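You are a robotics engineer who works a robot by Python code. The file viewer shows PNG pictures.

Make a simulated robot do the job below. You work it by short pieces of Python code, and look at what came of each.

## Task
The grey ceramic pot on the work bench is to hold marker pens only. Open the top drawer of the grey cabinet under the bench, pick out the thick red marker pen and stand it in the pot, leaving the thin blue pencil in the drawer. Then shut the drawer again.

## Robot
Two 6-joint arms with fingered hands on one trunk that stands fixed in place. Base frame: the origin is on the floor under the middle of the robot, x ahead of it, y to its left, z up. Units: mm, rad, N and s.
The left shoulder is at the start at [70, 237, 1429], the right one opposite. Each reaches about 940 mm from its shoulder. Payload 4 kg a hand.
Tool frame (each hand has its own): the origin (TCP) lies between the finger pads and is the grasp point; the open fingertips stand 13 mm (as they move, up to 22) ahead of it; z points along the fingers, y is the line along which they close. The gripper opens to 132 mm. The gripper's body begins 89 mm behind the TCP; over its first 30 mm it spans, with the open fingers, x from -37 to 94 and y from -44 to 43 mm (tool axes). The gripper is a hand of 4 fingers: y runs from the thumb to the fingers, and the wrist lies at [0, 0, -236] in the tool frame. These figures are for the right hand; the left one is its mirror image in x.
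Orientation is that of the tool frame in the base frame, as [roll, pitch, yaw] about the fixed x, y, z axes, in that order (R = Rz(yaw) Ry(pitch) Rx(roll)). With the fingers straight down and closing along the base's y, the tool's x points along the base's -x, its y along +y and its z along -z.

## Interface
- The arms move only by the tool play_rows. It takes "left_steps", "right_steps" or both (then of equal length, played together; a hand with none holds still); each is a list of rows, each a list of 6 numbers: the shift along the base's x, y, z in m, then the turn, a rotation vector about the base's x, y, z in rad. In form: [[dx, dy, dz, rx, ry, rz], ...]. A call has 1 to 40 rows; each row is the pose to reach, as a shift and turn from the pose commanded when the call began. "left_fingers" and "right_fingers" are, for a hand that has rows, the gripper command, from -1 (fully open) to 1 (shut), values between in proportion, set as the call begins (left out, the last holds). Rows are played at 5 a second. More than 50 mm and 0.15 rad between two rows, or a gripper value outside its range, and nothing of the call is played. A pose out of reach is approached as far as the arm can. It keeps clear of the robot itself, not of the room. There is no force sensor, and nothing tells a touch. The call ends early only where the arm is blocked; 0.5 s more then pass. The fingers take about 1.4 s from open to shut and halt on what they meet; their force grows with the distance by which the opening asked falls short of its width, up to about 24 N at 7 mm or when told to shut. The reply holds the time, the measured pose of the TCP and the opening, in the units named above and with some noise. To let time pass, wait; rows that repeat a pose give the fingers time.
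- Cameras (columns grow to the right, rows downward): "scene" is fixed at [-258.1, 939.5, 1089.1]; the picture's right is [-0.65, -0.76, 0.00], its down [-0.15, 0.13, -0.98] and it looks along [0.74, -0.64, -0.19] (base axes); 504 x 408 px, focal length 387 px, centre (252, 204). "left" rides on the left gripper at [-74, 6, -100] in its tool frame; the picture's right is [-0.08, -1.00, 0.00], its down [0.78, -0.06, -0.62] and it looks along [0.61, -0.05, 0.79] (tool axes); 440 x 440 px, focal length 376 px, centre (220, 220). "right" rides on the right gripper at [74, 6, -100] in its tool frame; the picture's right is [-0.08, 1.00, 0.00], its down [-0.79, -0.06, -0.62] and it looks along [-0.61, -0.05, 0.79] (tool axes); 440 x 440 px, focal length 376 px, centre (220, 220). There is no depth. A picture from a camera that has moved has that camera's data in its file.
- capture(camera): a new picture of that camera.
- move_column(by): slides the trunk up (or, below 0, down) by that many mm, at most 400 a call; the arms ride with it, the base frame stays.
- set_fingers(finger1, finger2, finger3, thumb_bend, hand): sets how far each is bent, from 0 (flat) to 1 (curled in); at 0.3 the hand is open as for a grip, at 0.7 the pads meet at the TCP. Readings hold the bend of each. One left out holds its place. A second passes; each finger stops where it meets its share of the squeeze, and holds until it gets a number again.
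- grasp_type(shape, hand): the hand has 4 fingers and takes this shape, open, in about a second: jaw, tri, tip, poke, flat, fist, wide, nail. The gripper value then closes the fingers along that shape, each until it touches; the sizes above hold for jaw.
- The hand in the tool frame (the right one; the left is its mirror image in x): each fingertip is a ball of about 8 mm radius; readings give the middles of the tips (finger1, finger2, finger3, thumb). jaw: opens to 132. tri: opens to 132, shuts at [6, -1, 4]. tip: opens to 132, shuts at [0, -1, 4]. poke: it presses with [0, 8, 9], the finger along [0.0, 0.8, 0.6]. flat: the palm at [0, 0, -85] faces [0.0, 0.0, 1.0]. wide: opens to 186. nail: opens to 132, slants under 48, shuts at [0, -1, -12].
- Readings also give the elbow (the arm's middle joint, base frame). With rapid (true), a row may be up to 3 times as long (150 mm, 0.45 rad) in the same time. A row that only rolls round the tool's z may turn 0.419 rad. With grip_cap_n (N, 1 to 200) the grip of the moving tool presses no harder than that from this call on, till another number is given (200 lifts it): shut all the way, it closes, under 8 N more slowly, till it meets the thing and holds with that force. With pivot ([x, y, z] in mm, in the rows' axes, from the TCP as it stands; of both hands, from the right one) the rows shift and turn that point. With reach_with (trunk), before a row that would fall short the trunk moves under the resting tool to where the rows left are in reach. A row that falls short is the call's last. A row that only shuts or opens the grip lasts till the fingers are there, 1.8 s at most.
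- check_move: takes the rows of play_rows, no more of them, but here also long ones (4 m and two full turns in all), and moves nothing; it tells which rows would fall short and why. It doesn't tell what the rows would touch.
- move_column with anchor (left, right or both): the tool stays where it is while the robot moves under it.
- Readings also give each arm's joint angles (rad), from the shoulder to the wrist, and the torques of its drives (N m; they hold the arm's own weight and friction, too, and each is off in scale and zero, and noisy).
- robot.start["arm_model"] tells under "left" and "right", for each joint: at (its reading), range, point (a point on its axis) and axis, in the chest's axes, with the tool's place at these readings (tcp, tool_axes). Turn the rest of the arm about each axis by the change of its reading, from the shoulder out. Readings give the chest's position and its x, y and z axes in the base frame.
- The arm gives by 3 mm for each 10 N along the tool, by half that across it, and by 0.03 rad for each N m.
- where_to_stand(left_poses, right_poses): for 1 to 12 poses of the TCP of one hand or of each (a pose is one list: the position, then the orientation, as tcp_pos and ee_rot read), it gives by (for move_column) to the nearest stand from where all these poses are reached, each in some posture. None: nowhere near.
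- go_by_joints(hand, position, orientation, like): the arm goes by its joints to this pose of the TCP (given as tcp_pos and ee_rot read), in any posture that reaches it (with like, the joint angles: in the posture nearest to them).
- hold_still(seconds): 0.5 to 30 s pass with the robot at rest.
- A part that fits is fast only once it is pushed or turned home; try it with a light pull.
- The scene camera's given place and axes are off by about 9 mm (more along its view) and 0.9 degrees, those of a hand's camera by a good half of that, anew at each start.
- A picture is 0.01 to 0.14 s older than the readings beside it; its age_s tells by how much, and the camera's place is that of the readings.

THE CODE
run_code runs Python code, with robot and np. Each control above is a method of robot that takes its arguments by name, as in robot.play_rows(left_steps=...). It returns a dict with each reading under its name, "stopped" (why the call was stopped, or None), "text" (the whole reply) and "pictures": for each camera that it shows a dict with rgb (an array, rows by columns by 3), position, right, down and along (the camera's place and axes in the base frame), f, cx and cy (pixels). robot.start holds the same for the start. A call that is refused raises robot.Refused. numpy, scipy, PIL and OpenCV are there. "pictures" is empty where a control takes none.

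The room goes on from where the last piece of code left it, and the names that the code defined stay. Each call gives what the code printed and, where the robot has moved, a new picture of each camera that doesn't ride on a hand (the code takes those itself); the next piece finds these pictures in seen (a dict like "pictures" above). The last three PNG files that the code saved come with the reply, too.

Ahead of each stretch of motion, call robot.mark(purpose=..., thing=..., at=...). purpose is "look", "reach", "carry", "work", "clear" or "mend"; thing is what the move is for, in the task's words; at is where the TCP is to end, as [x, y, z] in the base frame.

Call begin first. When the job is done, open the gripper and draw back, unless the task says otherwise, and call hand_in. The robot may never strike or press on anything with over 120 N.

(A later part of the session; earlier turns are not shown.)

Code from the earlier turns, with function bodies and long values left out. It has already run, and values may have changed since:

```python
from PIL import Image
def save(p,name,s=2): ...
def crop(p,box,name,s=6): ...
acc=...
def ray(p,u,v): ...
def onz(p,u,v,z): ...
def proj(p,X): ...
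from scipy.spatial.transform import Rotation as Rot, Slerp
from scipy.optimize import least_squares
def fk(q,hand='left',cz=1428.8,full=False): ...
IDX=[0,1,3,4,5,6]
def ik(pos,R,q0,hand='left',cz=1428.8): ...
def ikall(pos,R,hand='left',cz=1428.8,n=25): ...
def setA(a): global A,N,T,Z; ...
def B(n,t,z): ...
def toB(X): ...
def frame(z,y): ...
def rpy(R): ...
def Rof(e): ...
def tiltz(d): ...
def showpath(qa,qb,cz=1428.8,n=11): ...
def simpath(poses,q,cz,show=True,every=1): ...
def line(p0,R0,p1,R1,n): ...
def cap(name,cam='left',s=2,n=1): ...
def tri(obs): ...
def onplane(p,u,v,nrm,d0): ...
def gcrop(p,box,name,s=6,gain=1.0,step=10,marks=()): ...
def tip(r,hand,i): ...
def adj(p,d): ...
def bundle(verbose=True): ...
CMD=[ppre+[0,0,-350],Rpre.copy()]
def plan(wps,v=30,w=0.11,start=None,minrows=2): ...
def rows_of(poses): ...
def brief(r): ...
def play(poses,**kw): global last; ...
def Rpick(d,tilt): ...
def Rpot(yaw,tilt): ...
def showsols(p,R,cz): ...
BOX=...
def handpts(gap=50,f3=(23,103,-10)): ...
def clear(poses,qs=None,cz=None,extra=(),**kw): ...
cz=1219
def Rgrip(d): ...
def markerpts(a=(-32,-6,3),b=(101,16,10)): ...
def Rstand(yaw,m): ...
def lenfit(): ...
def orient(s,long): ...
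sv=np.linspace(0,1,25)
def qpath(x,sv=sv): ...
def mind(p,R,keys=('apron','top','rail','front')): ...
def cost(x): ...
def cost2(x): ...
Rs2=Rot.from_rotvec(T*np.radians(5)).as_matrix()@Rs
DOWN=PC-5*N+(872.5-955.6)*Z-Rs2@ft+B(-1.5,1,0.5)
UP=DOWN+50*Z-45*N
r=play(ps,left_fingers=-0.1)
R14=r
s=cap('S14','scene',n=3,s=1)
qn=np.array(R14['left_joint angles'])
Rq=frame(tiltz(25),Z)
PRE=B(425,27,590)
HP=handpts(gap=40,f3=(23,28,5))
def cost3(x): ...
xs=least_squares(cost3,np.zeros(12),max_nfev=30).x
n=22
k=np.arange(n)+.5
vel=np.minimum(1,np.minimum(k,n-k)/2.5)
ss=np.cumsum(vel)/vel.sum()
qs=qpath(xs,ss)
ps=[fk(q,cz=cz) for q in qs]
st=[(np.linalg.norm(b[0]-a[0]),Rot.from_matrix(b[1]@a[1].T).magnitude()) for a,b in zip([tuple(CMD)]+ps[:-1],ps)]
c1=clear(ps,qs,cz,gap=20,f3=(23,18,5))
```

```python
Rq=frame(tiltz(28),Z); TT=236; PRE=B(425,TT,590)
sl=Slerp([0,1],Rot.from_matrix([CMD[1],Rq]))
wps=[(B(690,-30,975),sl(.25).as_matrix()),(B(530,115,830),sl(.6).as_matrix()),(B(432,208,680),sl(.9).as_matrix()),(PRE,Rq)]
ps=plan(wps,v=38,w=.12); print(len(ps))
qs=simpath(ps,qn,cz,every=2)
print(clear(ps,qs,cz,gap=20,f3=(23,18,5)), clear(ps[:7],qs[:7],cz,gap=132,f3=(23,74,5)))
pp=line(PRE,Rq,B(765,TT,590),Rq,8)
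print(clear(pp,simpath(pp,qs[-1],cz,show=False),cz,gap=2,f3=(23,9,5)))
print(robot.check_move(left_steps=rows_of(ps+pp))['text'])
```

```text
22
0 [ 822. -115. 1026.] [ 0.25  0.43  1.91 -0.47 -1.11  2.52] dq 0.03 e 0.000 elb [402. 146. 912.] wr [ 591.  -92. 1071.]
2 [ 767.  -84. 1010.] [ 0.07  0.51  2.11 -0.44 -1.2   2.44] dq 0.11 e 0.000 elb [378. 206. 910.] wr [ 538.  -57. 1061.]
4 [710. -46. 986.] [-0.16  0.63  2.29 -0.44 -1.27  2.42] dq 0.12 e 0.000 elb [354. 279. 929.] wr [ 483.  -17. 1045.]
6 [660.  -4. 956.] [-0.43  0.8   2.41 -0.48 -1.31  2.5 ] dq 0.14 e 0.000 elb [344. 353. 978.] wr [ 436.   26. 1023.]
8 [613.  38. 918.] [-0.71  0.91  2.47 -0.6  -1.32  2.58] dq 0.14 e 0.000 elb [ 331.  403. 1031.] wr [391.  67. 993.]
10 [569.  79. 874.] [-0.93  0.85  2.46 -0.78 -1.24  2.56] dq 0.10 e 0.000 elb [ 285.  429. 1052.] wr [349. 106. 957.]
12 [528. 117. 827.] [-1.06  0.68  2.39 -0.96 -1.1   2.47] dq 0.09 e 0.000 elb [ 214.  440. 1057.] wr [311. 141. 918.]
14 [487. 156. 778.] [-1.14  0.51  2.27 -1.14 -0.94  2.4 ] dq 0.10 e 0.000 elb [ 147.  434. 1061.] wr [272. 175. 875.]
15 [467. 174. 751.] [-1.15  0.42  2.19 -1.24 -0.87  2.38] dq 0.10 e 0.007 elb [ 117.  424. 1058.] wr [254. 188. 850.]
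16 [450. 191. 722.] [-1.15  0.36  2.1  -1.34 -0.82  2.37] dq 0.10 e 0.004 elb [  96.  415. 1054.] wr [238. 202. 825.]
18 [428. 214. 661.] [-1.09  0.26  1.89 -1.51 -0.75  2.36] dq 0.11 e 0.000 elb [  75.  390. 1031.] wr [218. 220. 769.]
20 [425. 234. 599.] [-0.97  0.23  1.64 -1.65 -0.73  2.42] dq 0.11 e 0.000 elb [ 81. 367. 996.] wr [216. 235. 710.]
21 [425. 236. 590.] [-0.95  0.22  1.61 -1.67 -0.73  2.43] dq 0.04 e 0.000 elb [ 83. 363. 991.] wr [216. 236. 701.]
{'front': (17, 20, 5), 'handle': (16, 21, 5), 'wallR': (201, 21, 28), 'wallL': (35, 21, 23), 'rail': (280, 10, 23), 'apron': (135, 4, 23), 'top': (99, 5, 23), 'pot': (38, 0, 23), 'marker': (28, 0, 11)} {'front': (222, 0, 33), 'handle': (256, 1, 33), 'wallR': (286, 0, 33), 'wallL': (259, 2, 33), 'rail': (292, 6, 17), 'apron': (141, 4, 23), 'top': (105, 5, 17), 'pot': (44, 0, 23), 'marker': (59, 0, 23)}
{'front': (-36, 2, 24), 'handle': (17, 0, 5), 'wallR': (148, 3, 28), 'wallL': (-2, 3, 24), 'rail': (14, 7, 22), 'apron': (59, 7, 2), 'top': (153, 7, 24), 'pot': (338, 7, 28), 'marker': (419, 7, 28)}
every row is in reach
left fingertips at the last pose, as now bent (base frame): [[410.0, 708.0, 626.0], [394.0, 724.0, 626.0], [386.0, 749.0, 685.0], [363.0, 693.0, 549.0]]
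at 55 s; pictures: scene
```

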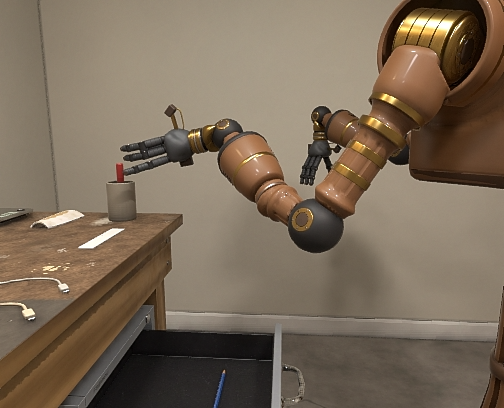

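```python
wps=[(B(690,-45,975),sl(.25).as_matrix()),(B(535,80,825),sl(.6).as_matrix()),(B(428,195,672),sl(.9).as_matrix()),(PRE,Rq)]
ps=plan(wps,v=38,w=.12); qs=simpath(ps,qn,cz,show=False)
c1=clear(ps,qs,cz,gap=20,f3=(23,18,5)); print(np.min(qs,0),np.max(qs,0),c1)
ck=robot.check_move(left_steps=rows_of(ps))['text']; print(ck)
assert 'every row is in reach' in ck and min(v[0] for v in c1.values())>12 and np.min(qs,0)[0]>-1.14
robot.mark(purpose='reach',thing='top drawer',at=PRE.round().tolist())
r=robot.grasp_type(shape='jaw',hand='left')
r=play(ps,left_fingers=1.0)
p=cap('L15',n=2); R15=r
```

```text
[-1.11  0.22  0.    1.61 -1.67 -1.27  2.24] [ 0.25  0.64  0.    2.44 -0.45 -0.73  2.51] {'front': (17, 21, 5), 'handle': (16, 21, 5), 'wallR': (177, 14, 16), 'wallL': (35, 21, 23), 'rail': (274, 10, 23), 'apron': (135, 4, 23), 'top': (99, 5, 23), 'pot': (38, 0, 23), 'marker': (28, 0, 23)}
every row is in reach
left fingertips at the last pose, as now bent (base frame): [[169.0, 468.0, 626.0], [153.0, 484.0, 626.0], [145.0, 509.0, 685.0], [122.0, 453.0, 549.0]]
t 60.9 stopped None tcpB [424.3 233.4 590.7] errB [-0.7 -2.6  0.7] roterr [-0.004, -0.002, -0.0] gap 1.7
 q [-0.956, 0.218, 0.0, 1.618, -1.67, -0.723, 2.419] tau [-6.96, 3.8, 0.21, 4.76, -0.27, -0.45, 0.02] chest 1219.0 bend [0.71, 0.71, 0.71, 0.67] tips [[-22.6, 5.3, 6.8], [-0.1, 5.2, 5.0], [23.3, 6.0, 5.4], [-0.3, -15.1, 4.2]]
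at 61 s; pictures: scene, L15.png
```

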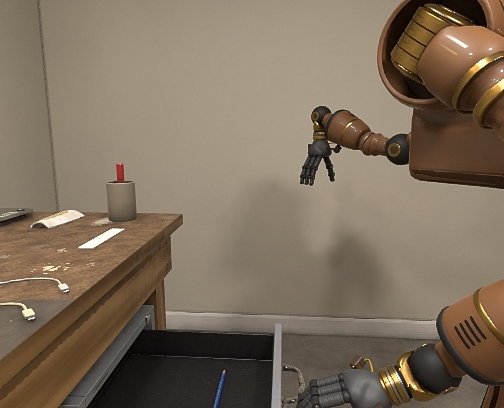

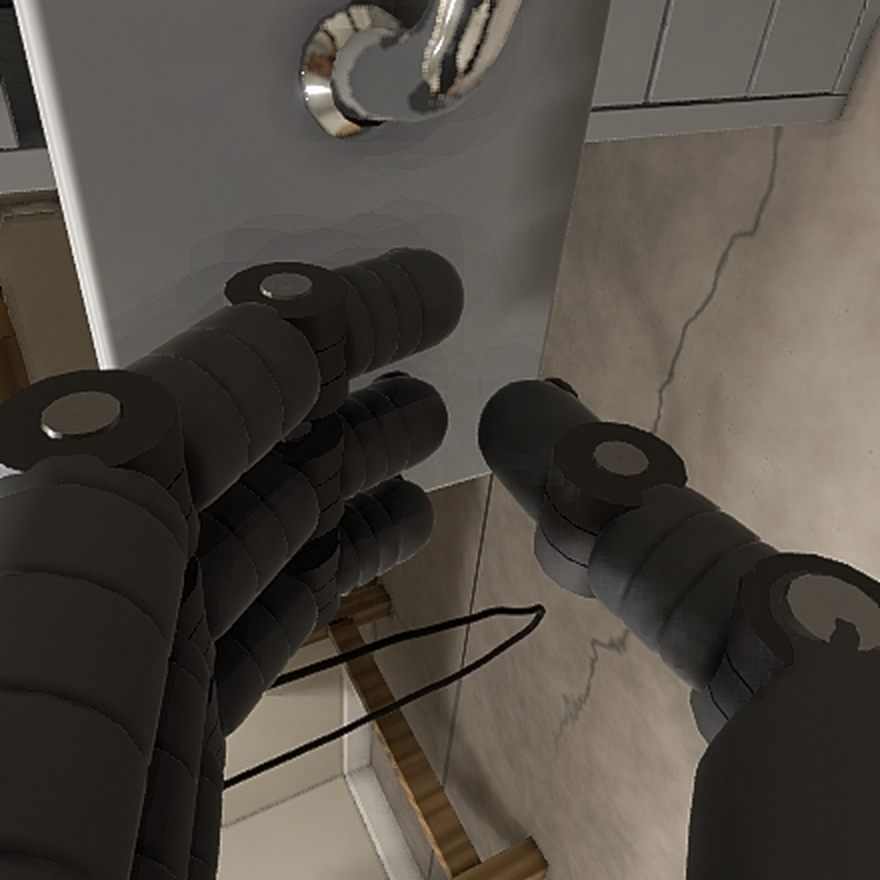

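```python
ns=[432,441,449,458,470]+list(np.linspace(488,710,12))+[725,737,746,752,756,759,761]
robot.mark(purpose='work',thing='top drawer',at=B(762,TT,590).round().tolist())
r=play([(B(n_,TT,590),Rq) for n_ in ns])
p=cap('L16',n=2); R16=r
s=cap('S16','scene',n=3,s=1); gcrop(s,(40,280,190,408),'c2.png',7,1.0,10)
print([toB(tip(r,'left',i)) for i in range(4)])
```

```text
t 66.2 stopped None tcpB [760.4 237.5 588.9] errB [-0.6  1.5 -1.1] roterr [-0.004, -0.002, 0.001] gap 0.2
 q [-0.356, 0.641, 0.0, 1.115, -1.148, -0.41, 2.22] tau [5.39, 16.18, 0.22, 4.08, -0.29, -0.62, 0.01] chest 1219.0 bend [0.77, 0.69, 0.77, 0.73] tips [[-22.6, -8.0, -1.0], [0.0, 8.9, 7.7], [22.8, -8.7, -1.1], [-0.1, -1.4, -0.4]]
[array([755.79, 214.88, 582.4 ]), array([771.41, 237.54, 593.13]), array([755.35, 260.28, 581.65]), array([759.42, 237.41, 587.85])]
at 66 s; pictures: scene, L16.png, S16.png, c2.png
```

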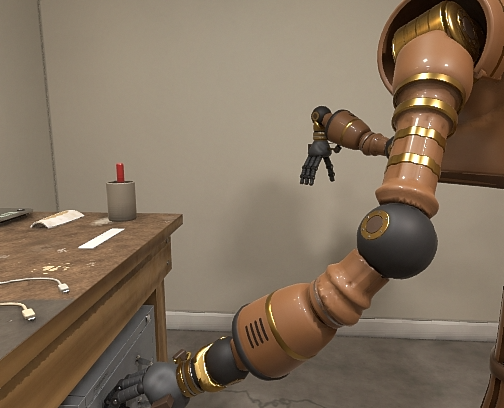

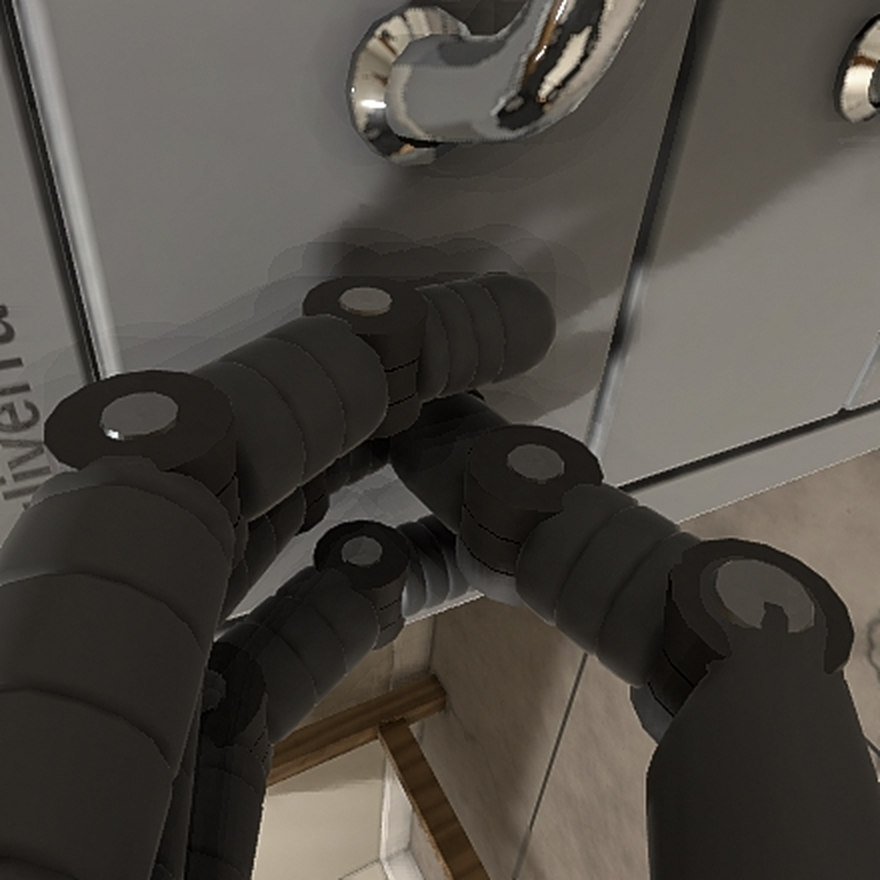

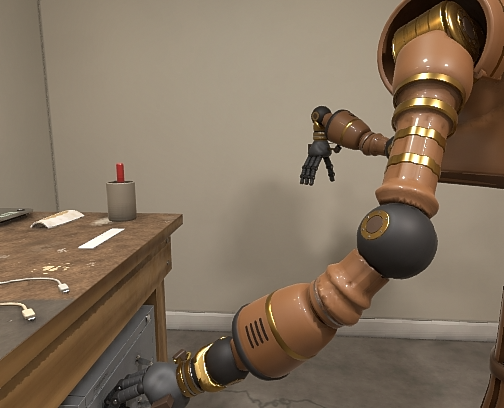

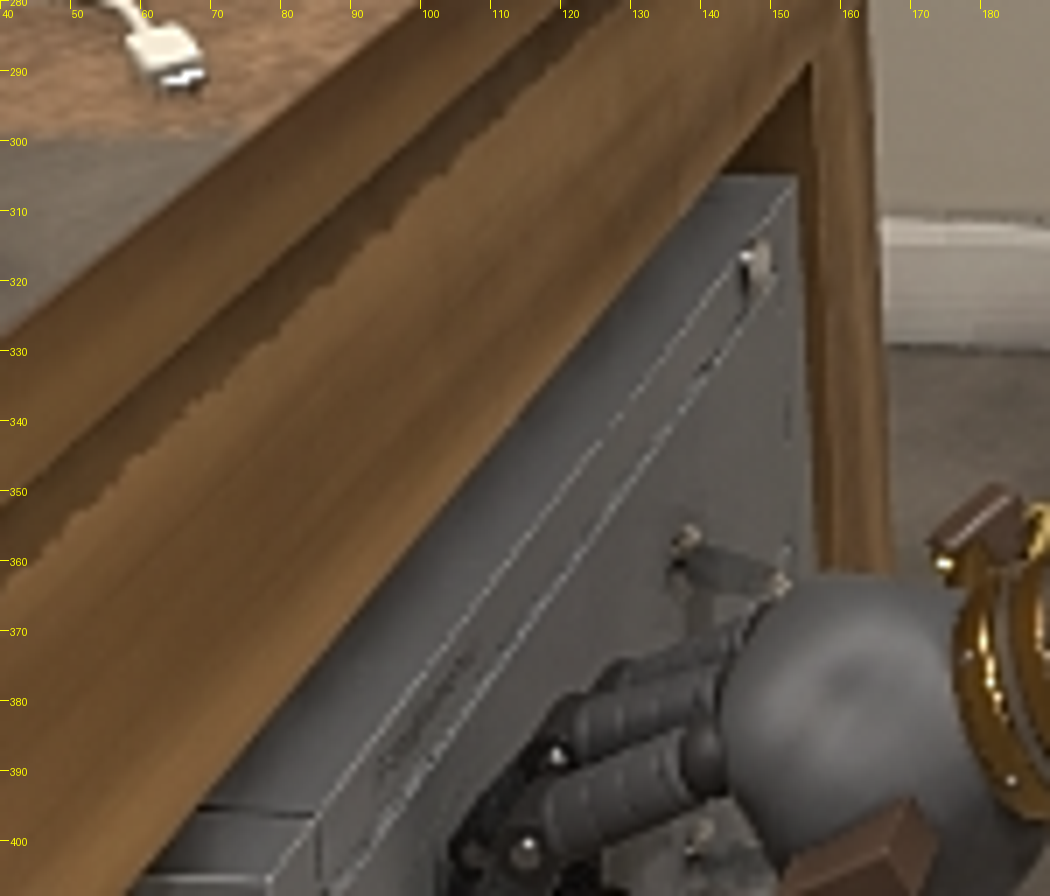

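```python
r=play([(B(n_,TT,590),Rq) for n_ in (763,765)])
END=B(600,TT,640)
robot.mark(purpose='clear',thing='top drawer',at=END.round().tolist())
r=play(plan([(B(715,TT,594),Rq)],v=25))
r=play(plan([(END,Rq)],v=25),left_fingers=-1)
p=cap('L17',n=3); R17=r
s=cap('S17','scene',n=5,s=2)
a=Image.fromarray(acc).crop((70,295,170,408)).resize((600,678),Image.BICUBIC); b=Image.fromarray(s['rgb']).crop((70,295,170,408)).resize((600,678),Image.BICUBIC)
im=Image.new('RGB',(1200,678)); im.paste(a,(0,0)); im.paste(b,(600,0)); im.save('cmp.png')
```

```text
t 67.0 stopped None tcpB [762.1 235.4 589.6] errB [-2.9 -0.6 -0.4] roterr [-0.005, 0.0, -0.0] gap 0.2
 q [-0.349, 0.639, 0.0, 1.105, -1.155, -0.407, 2.224] tau [6.91, 19.16, -0.11, 3.2, -0.38, -0.69, 0.06] chest 1217.9 bend [0.77, 0.69, 0.77, 0.74] tips [[-22.6, -8.0, -1.0], [0.0, 8.9, 7.7], [22.8, -8.7, -1.1], [-0.1, -1.4, -0.4]]
t 68.5 stopped None tcpB [713.8 236.  594.6] errB [-1.2  0.   0.6] roterr [-0.005, 0.0, -0.0] gap 0.2
 q [-0.494, 0.63, 0.0, 1.276, -1.103, -0.504, 2.192] tau [2.69, 13.59, 0.05, 3.7, -0.38, -0.34, 0.05] chest 1218.5 bend [0.77, 0.68, 0.77, 0.74] tips [[-22.6, -8.0, -1.0], [-0.7, 10.4, 7.2], [22.8, -8.7, -1.1], [0.3, -0.4, 0.2]]
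t 70.3 stopped None tcpB [600.5 235.7 640.8] errB [ 0.5 -0.3  0.8] roterr [-0.005, 0.002, 0.001] gap 132.1
 q [-0.84, 0.635, 0.0, 1.688, -1.054, -0.745, 2.159] tau [-2.84, 10.54, 0.16, 4.7, -0.46, -0.46, -0.07] chest 1218.5 bend [0.3, 0.3, 0.3, 0.29] tips [[-22.9, 74.0, 4.8], [0.2, 73.8, 4.7], [23.2, 73.8, 5.1], [0.4, -75.8, 3.5]]
at 70 s; pictures: scene, L17.png, S17.png, cmp.png
```

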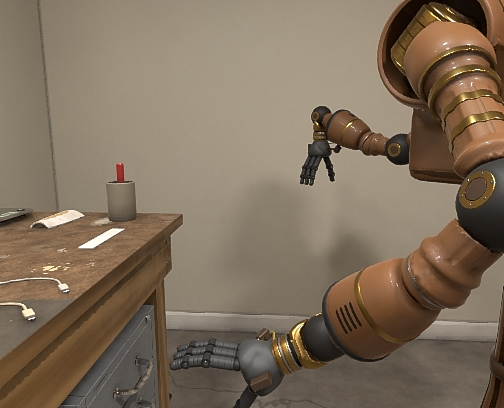

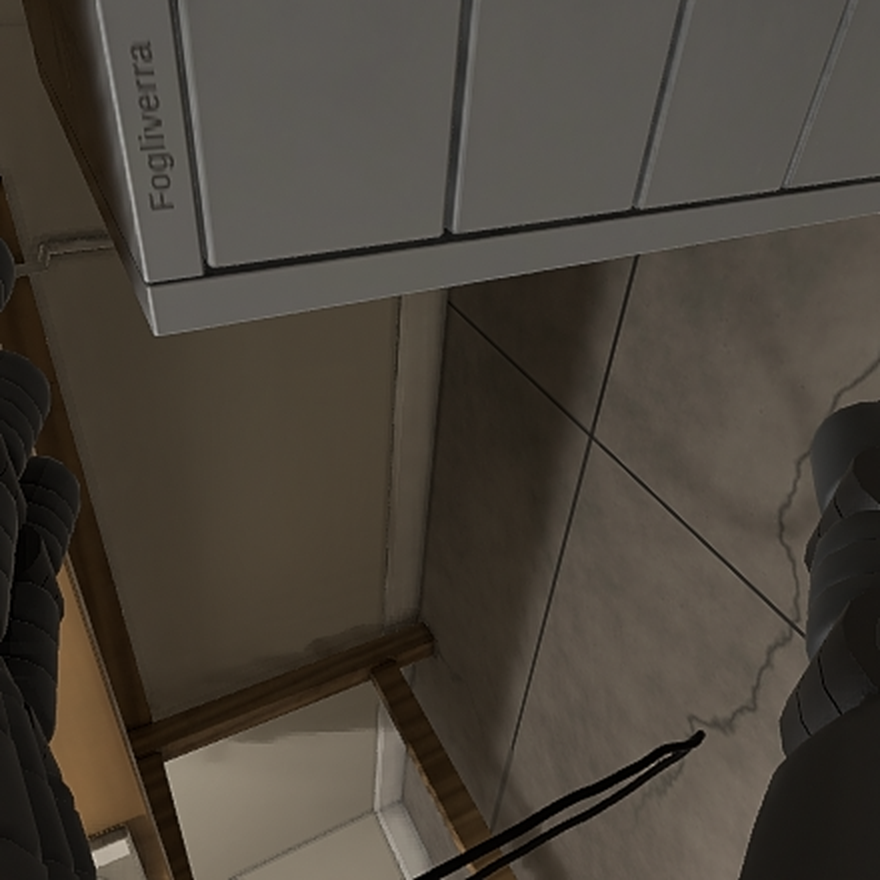

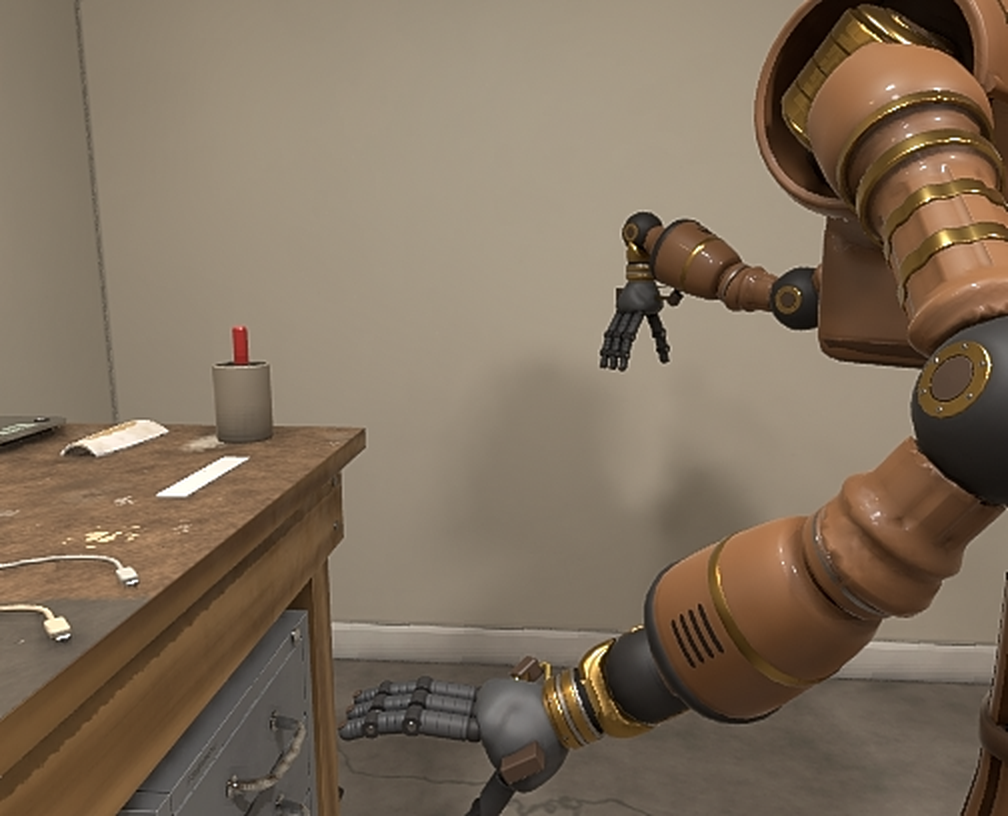

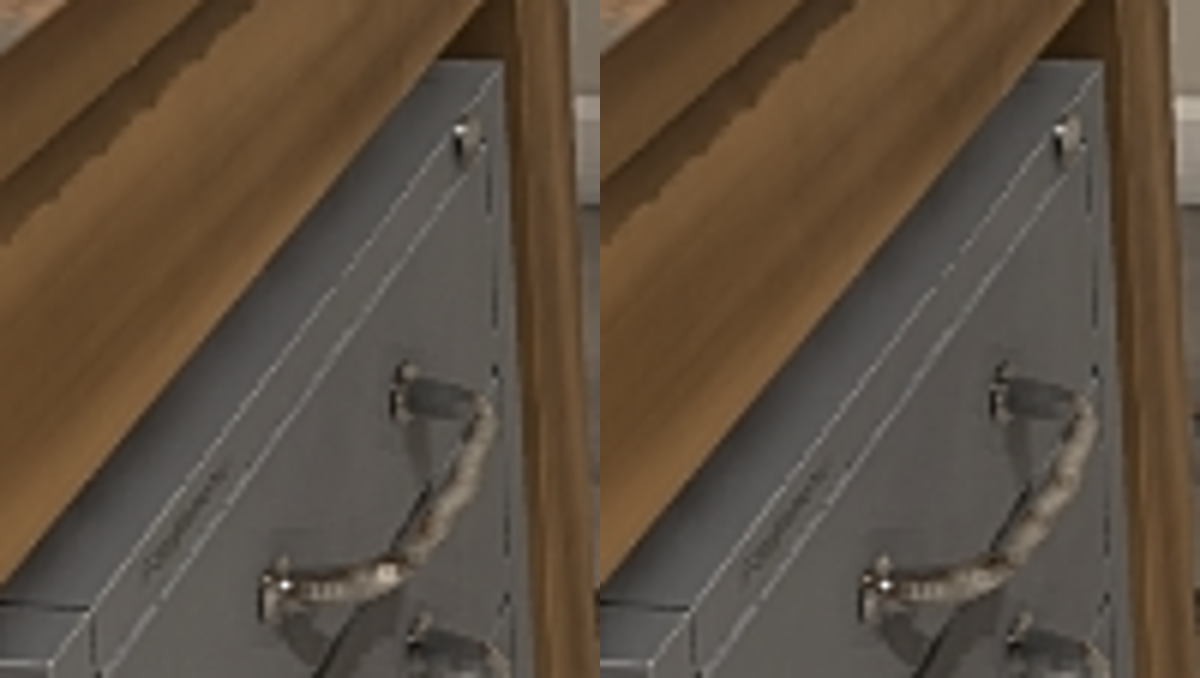

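Request:
hand_in()

```text
Handed in.
```

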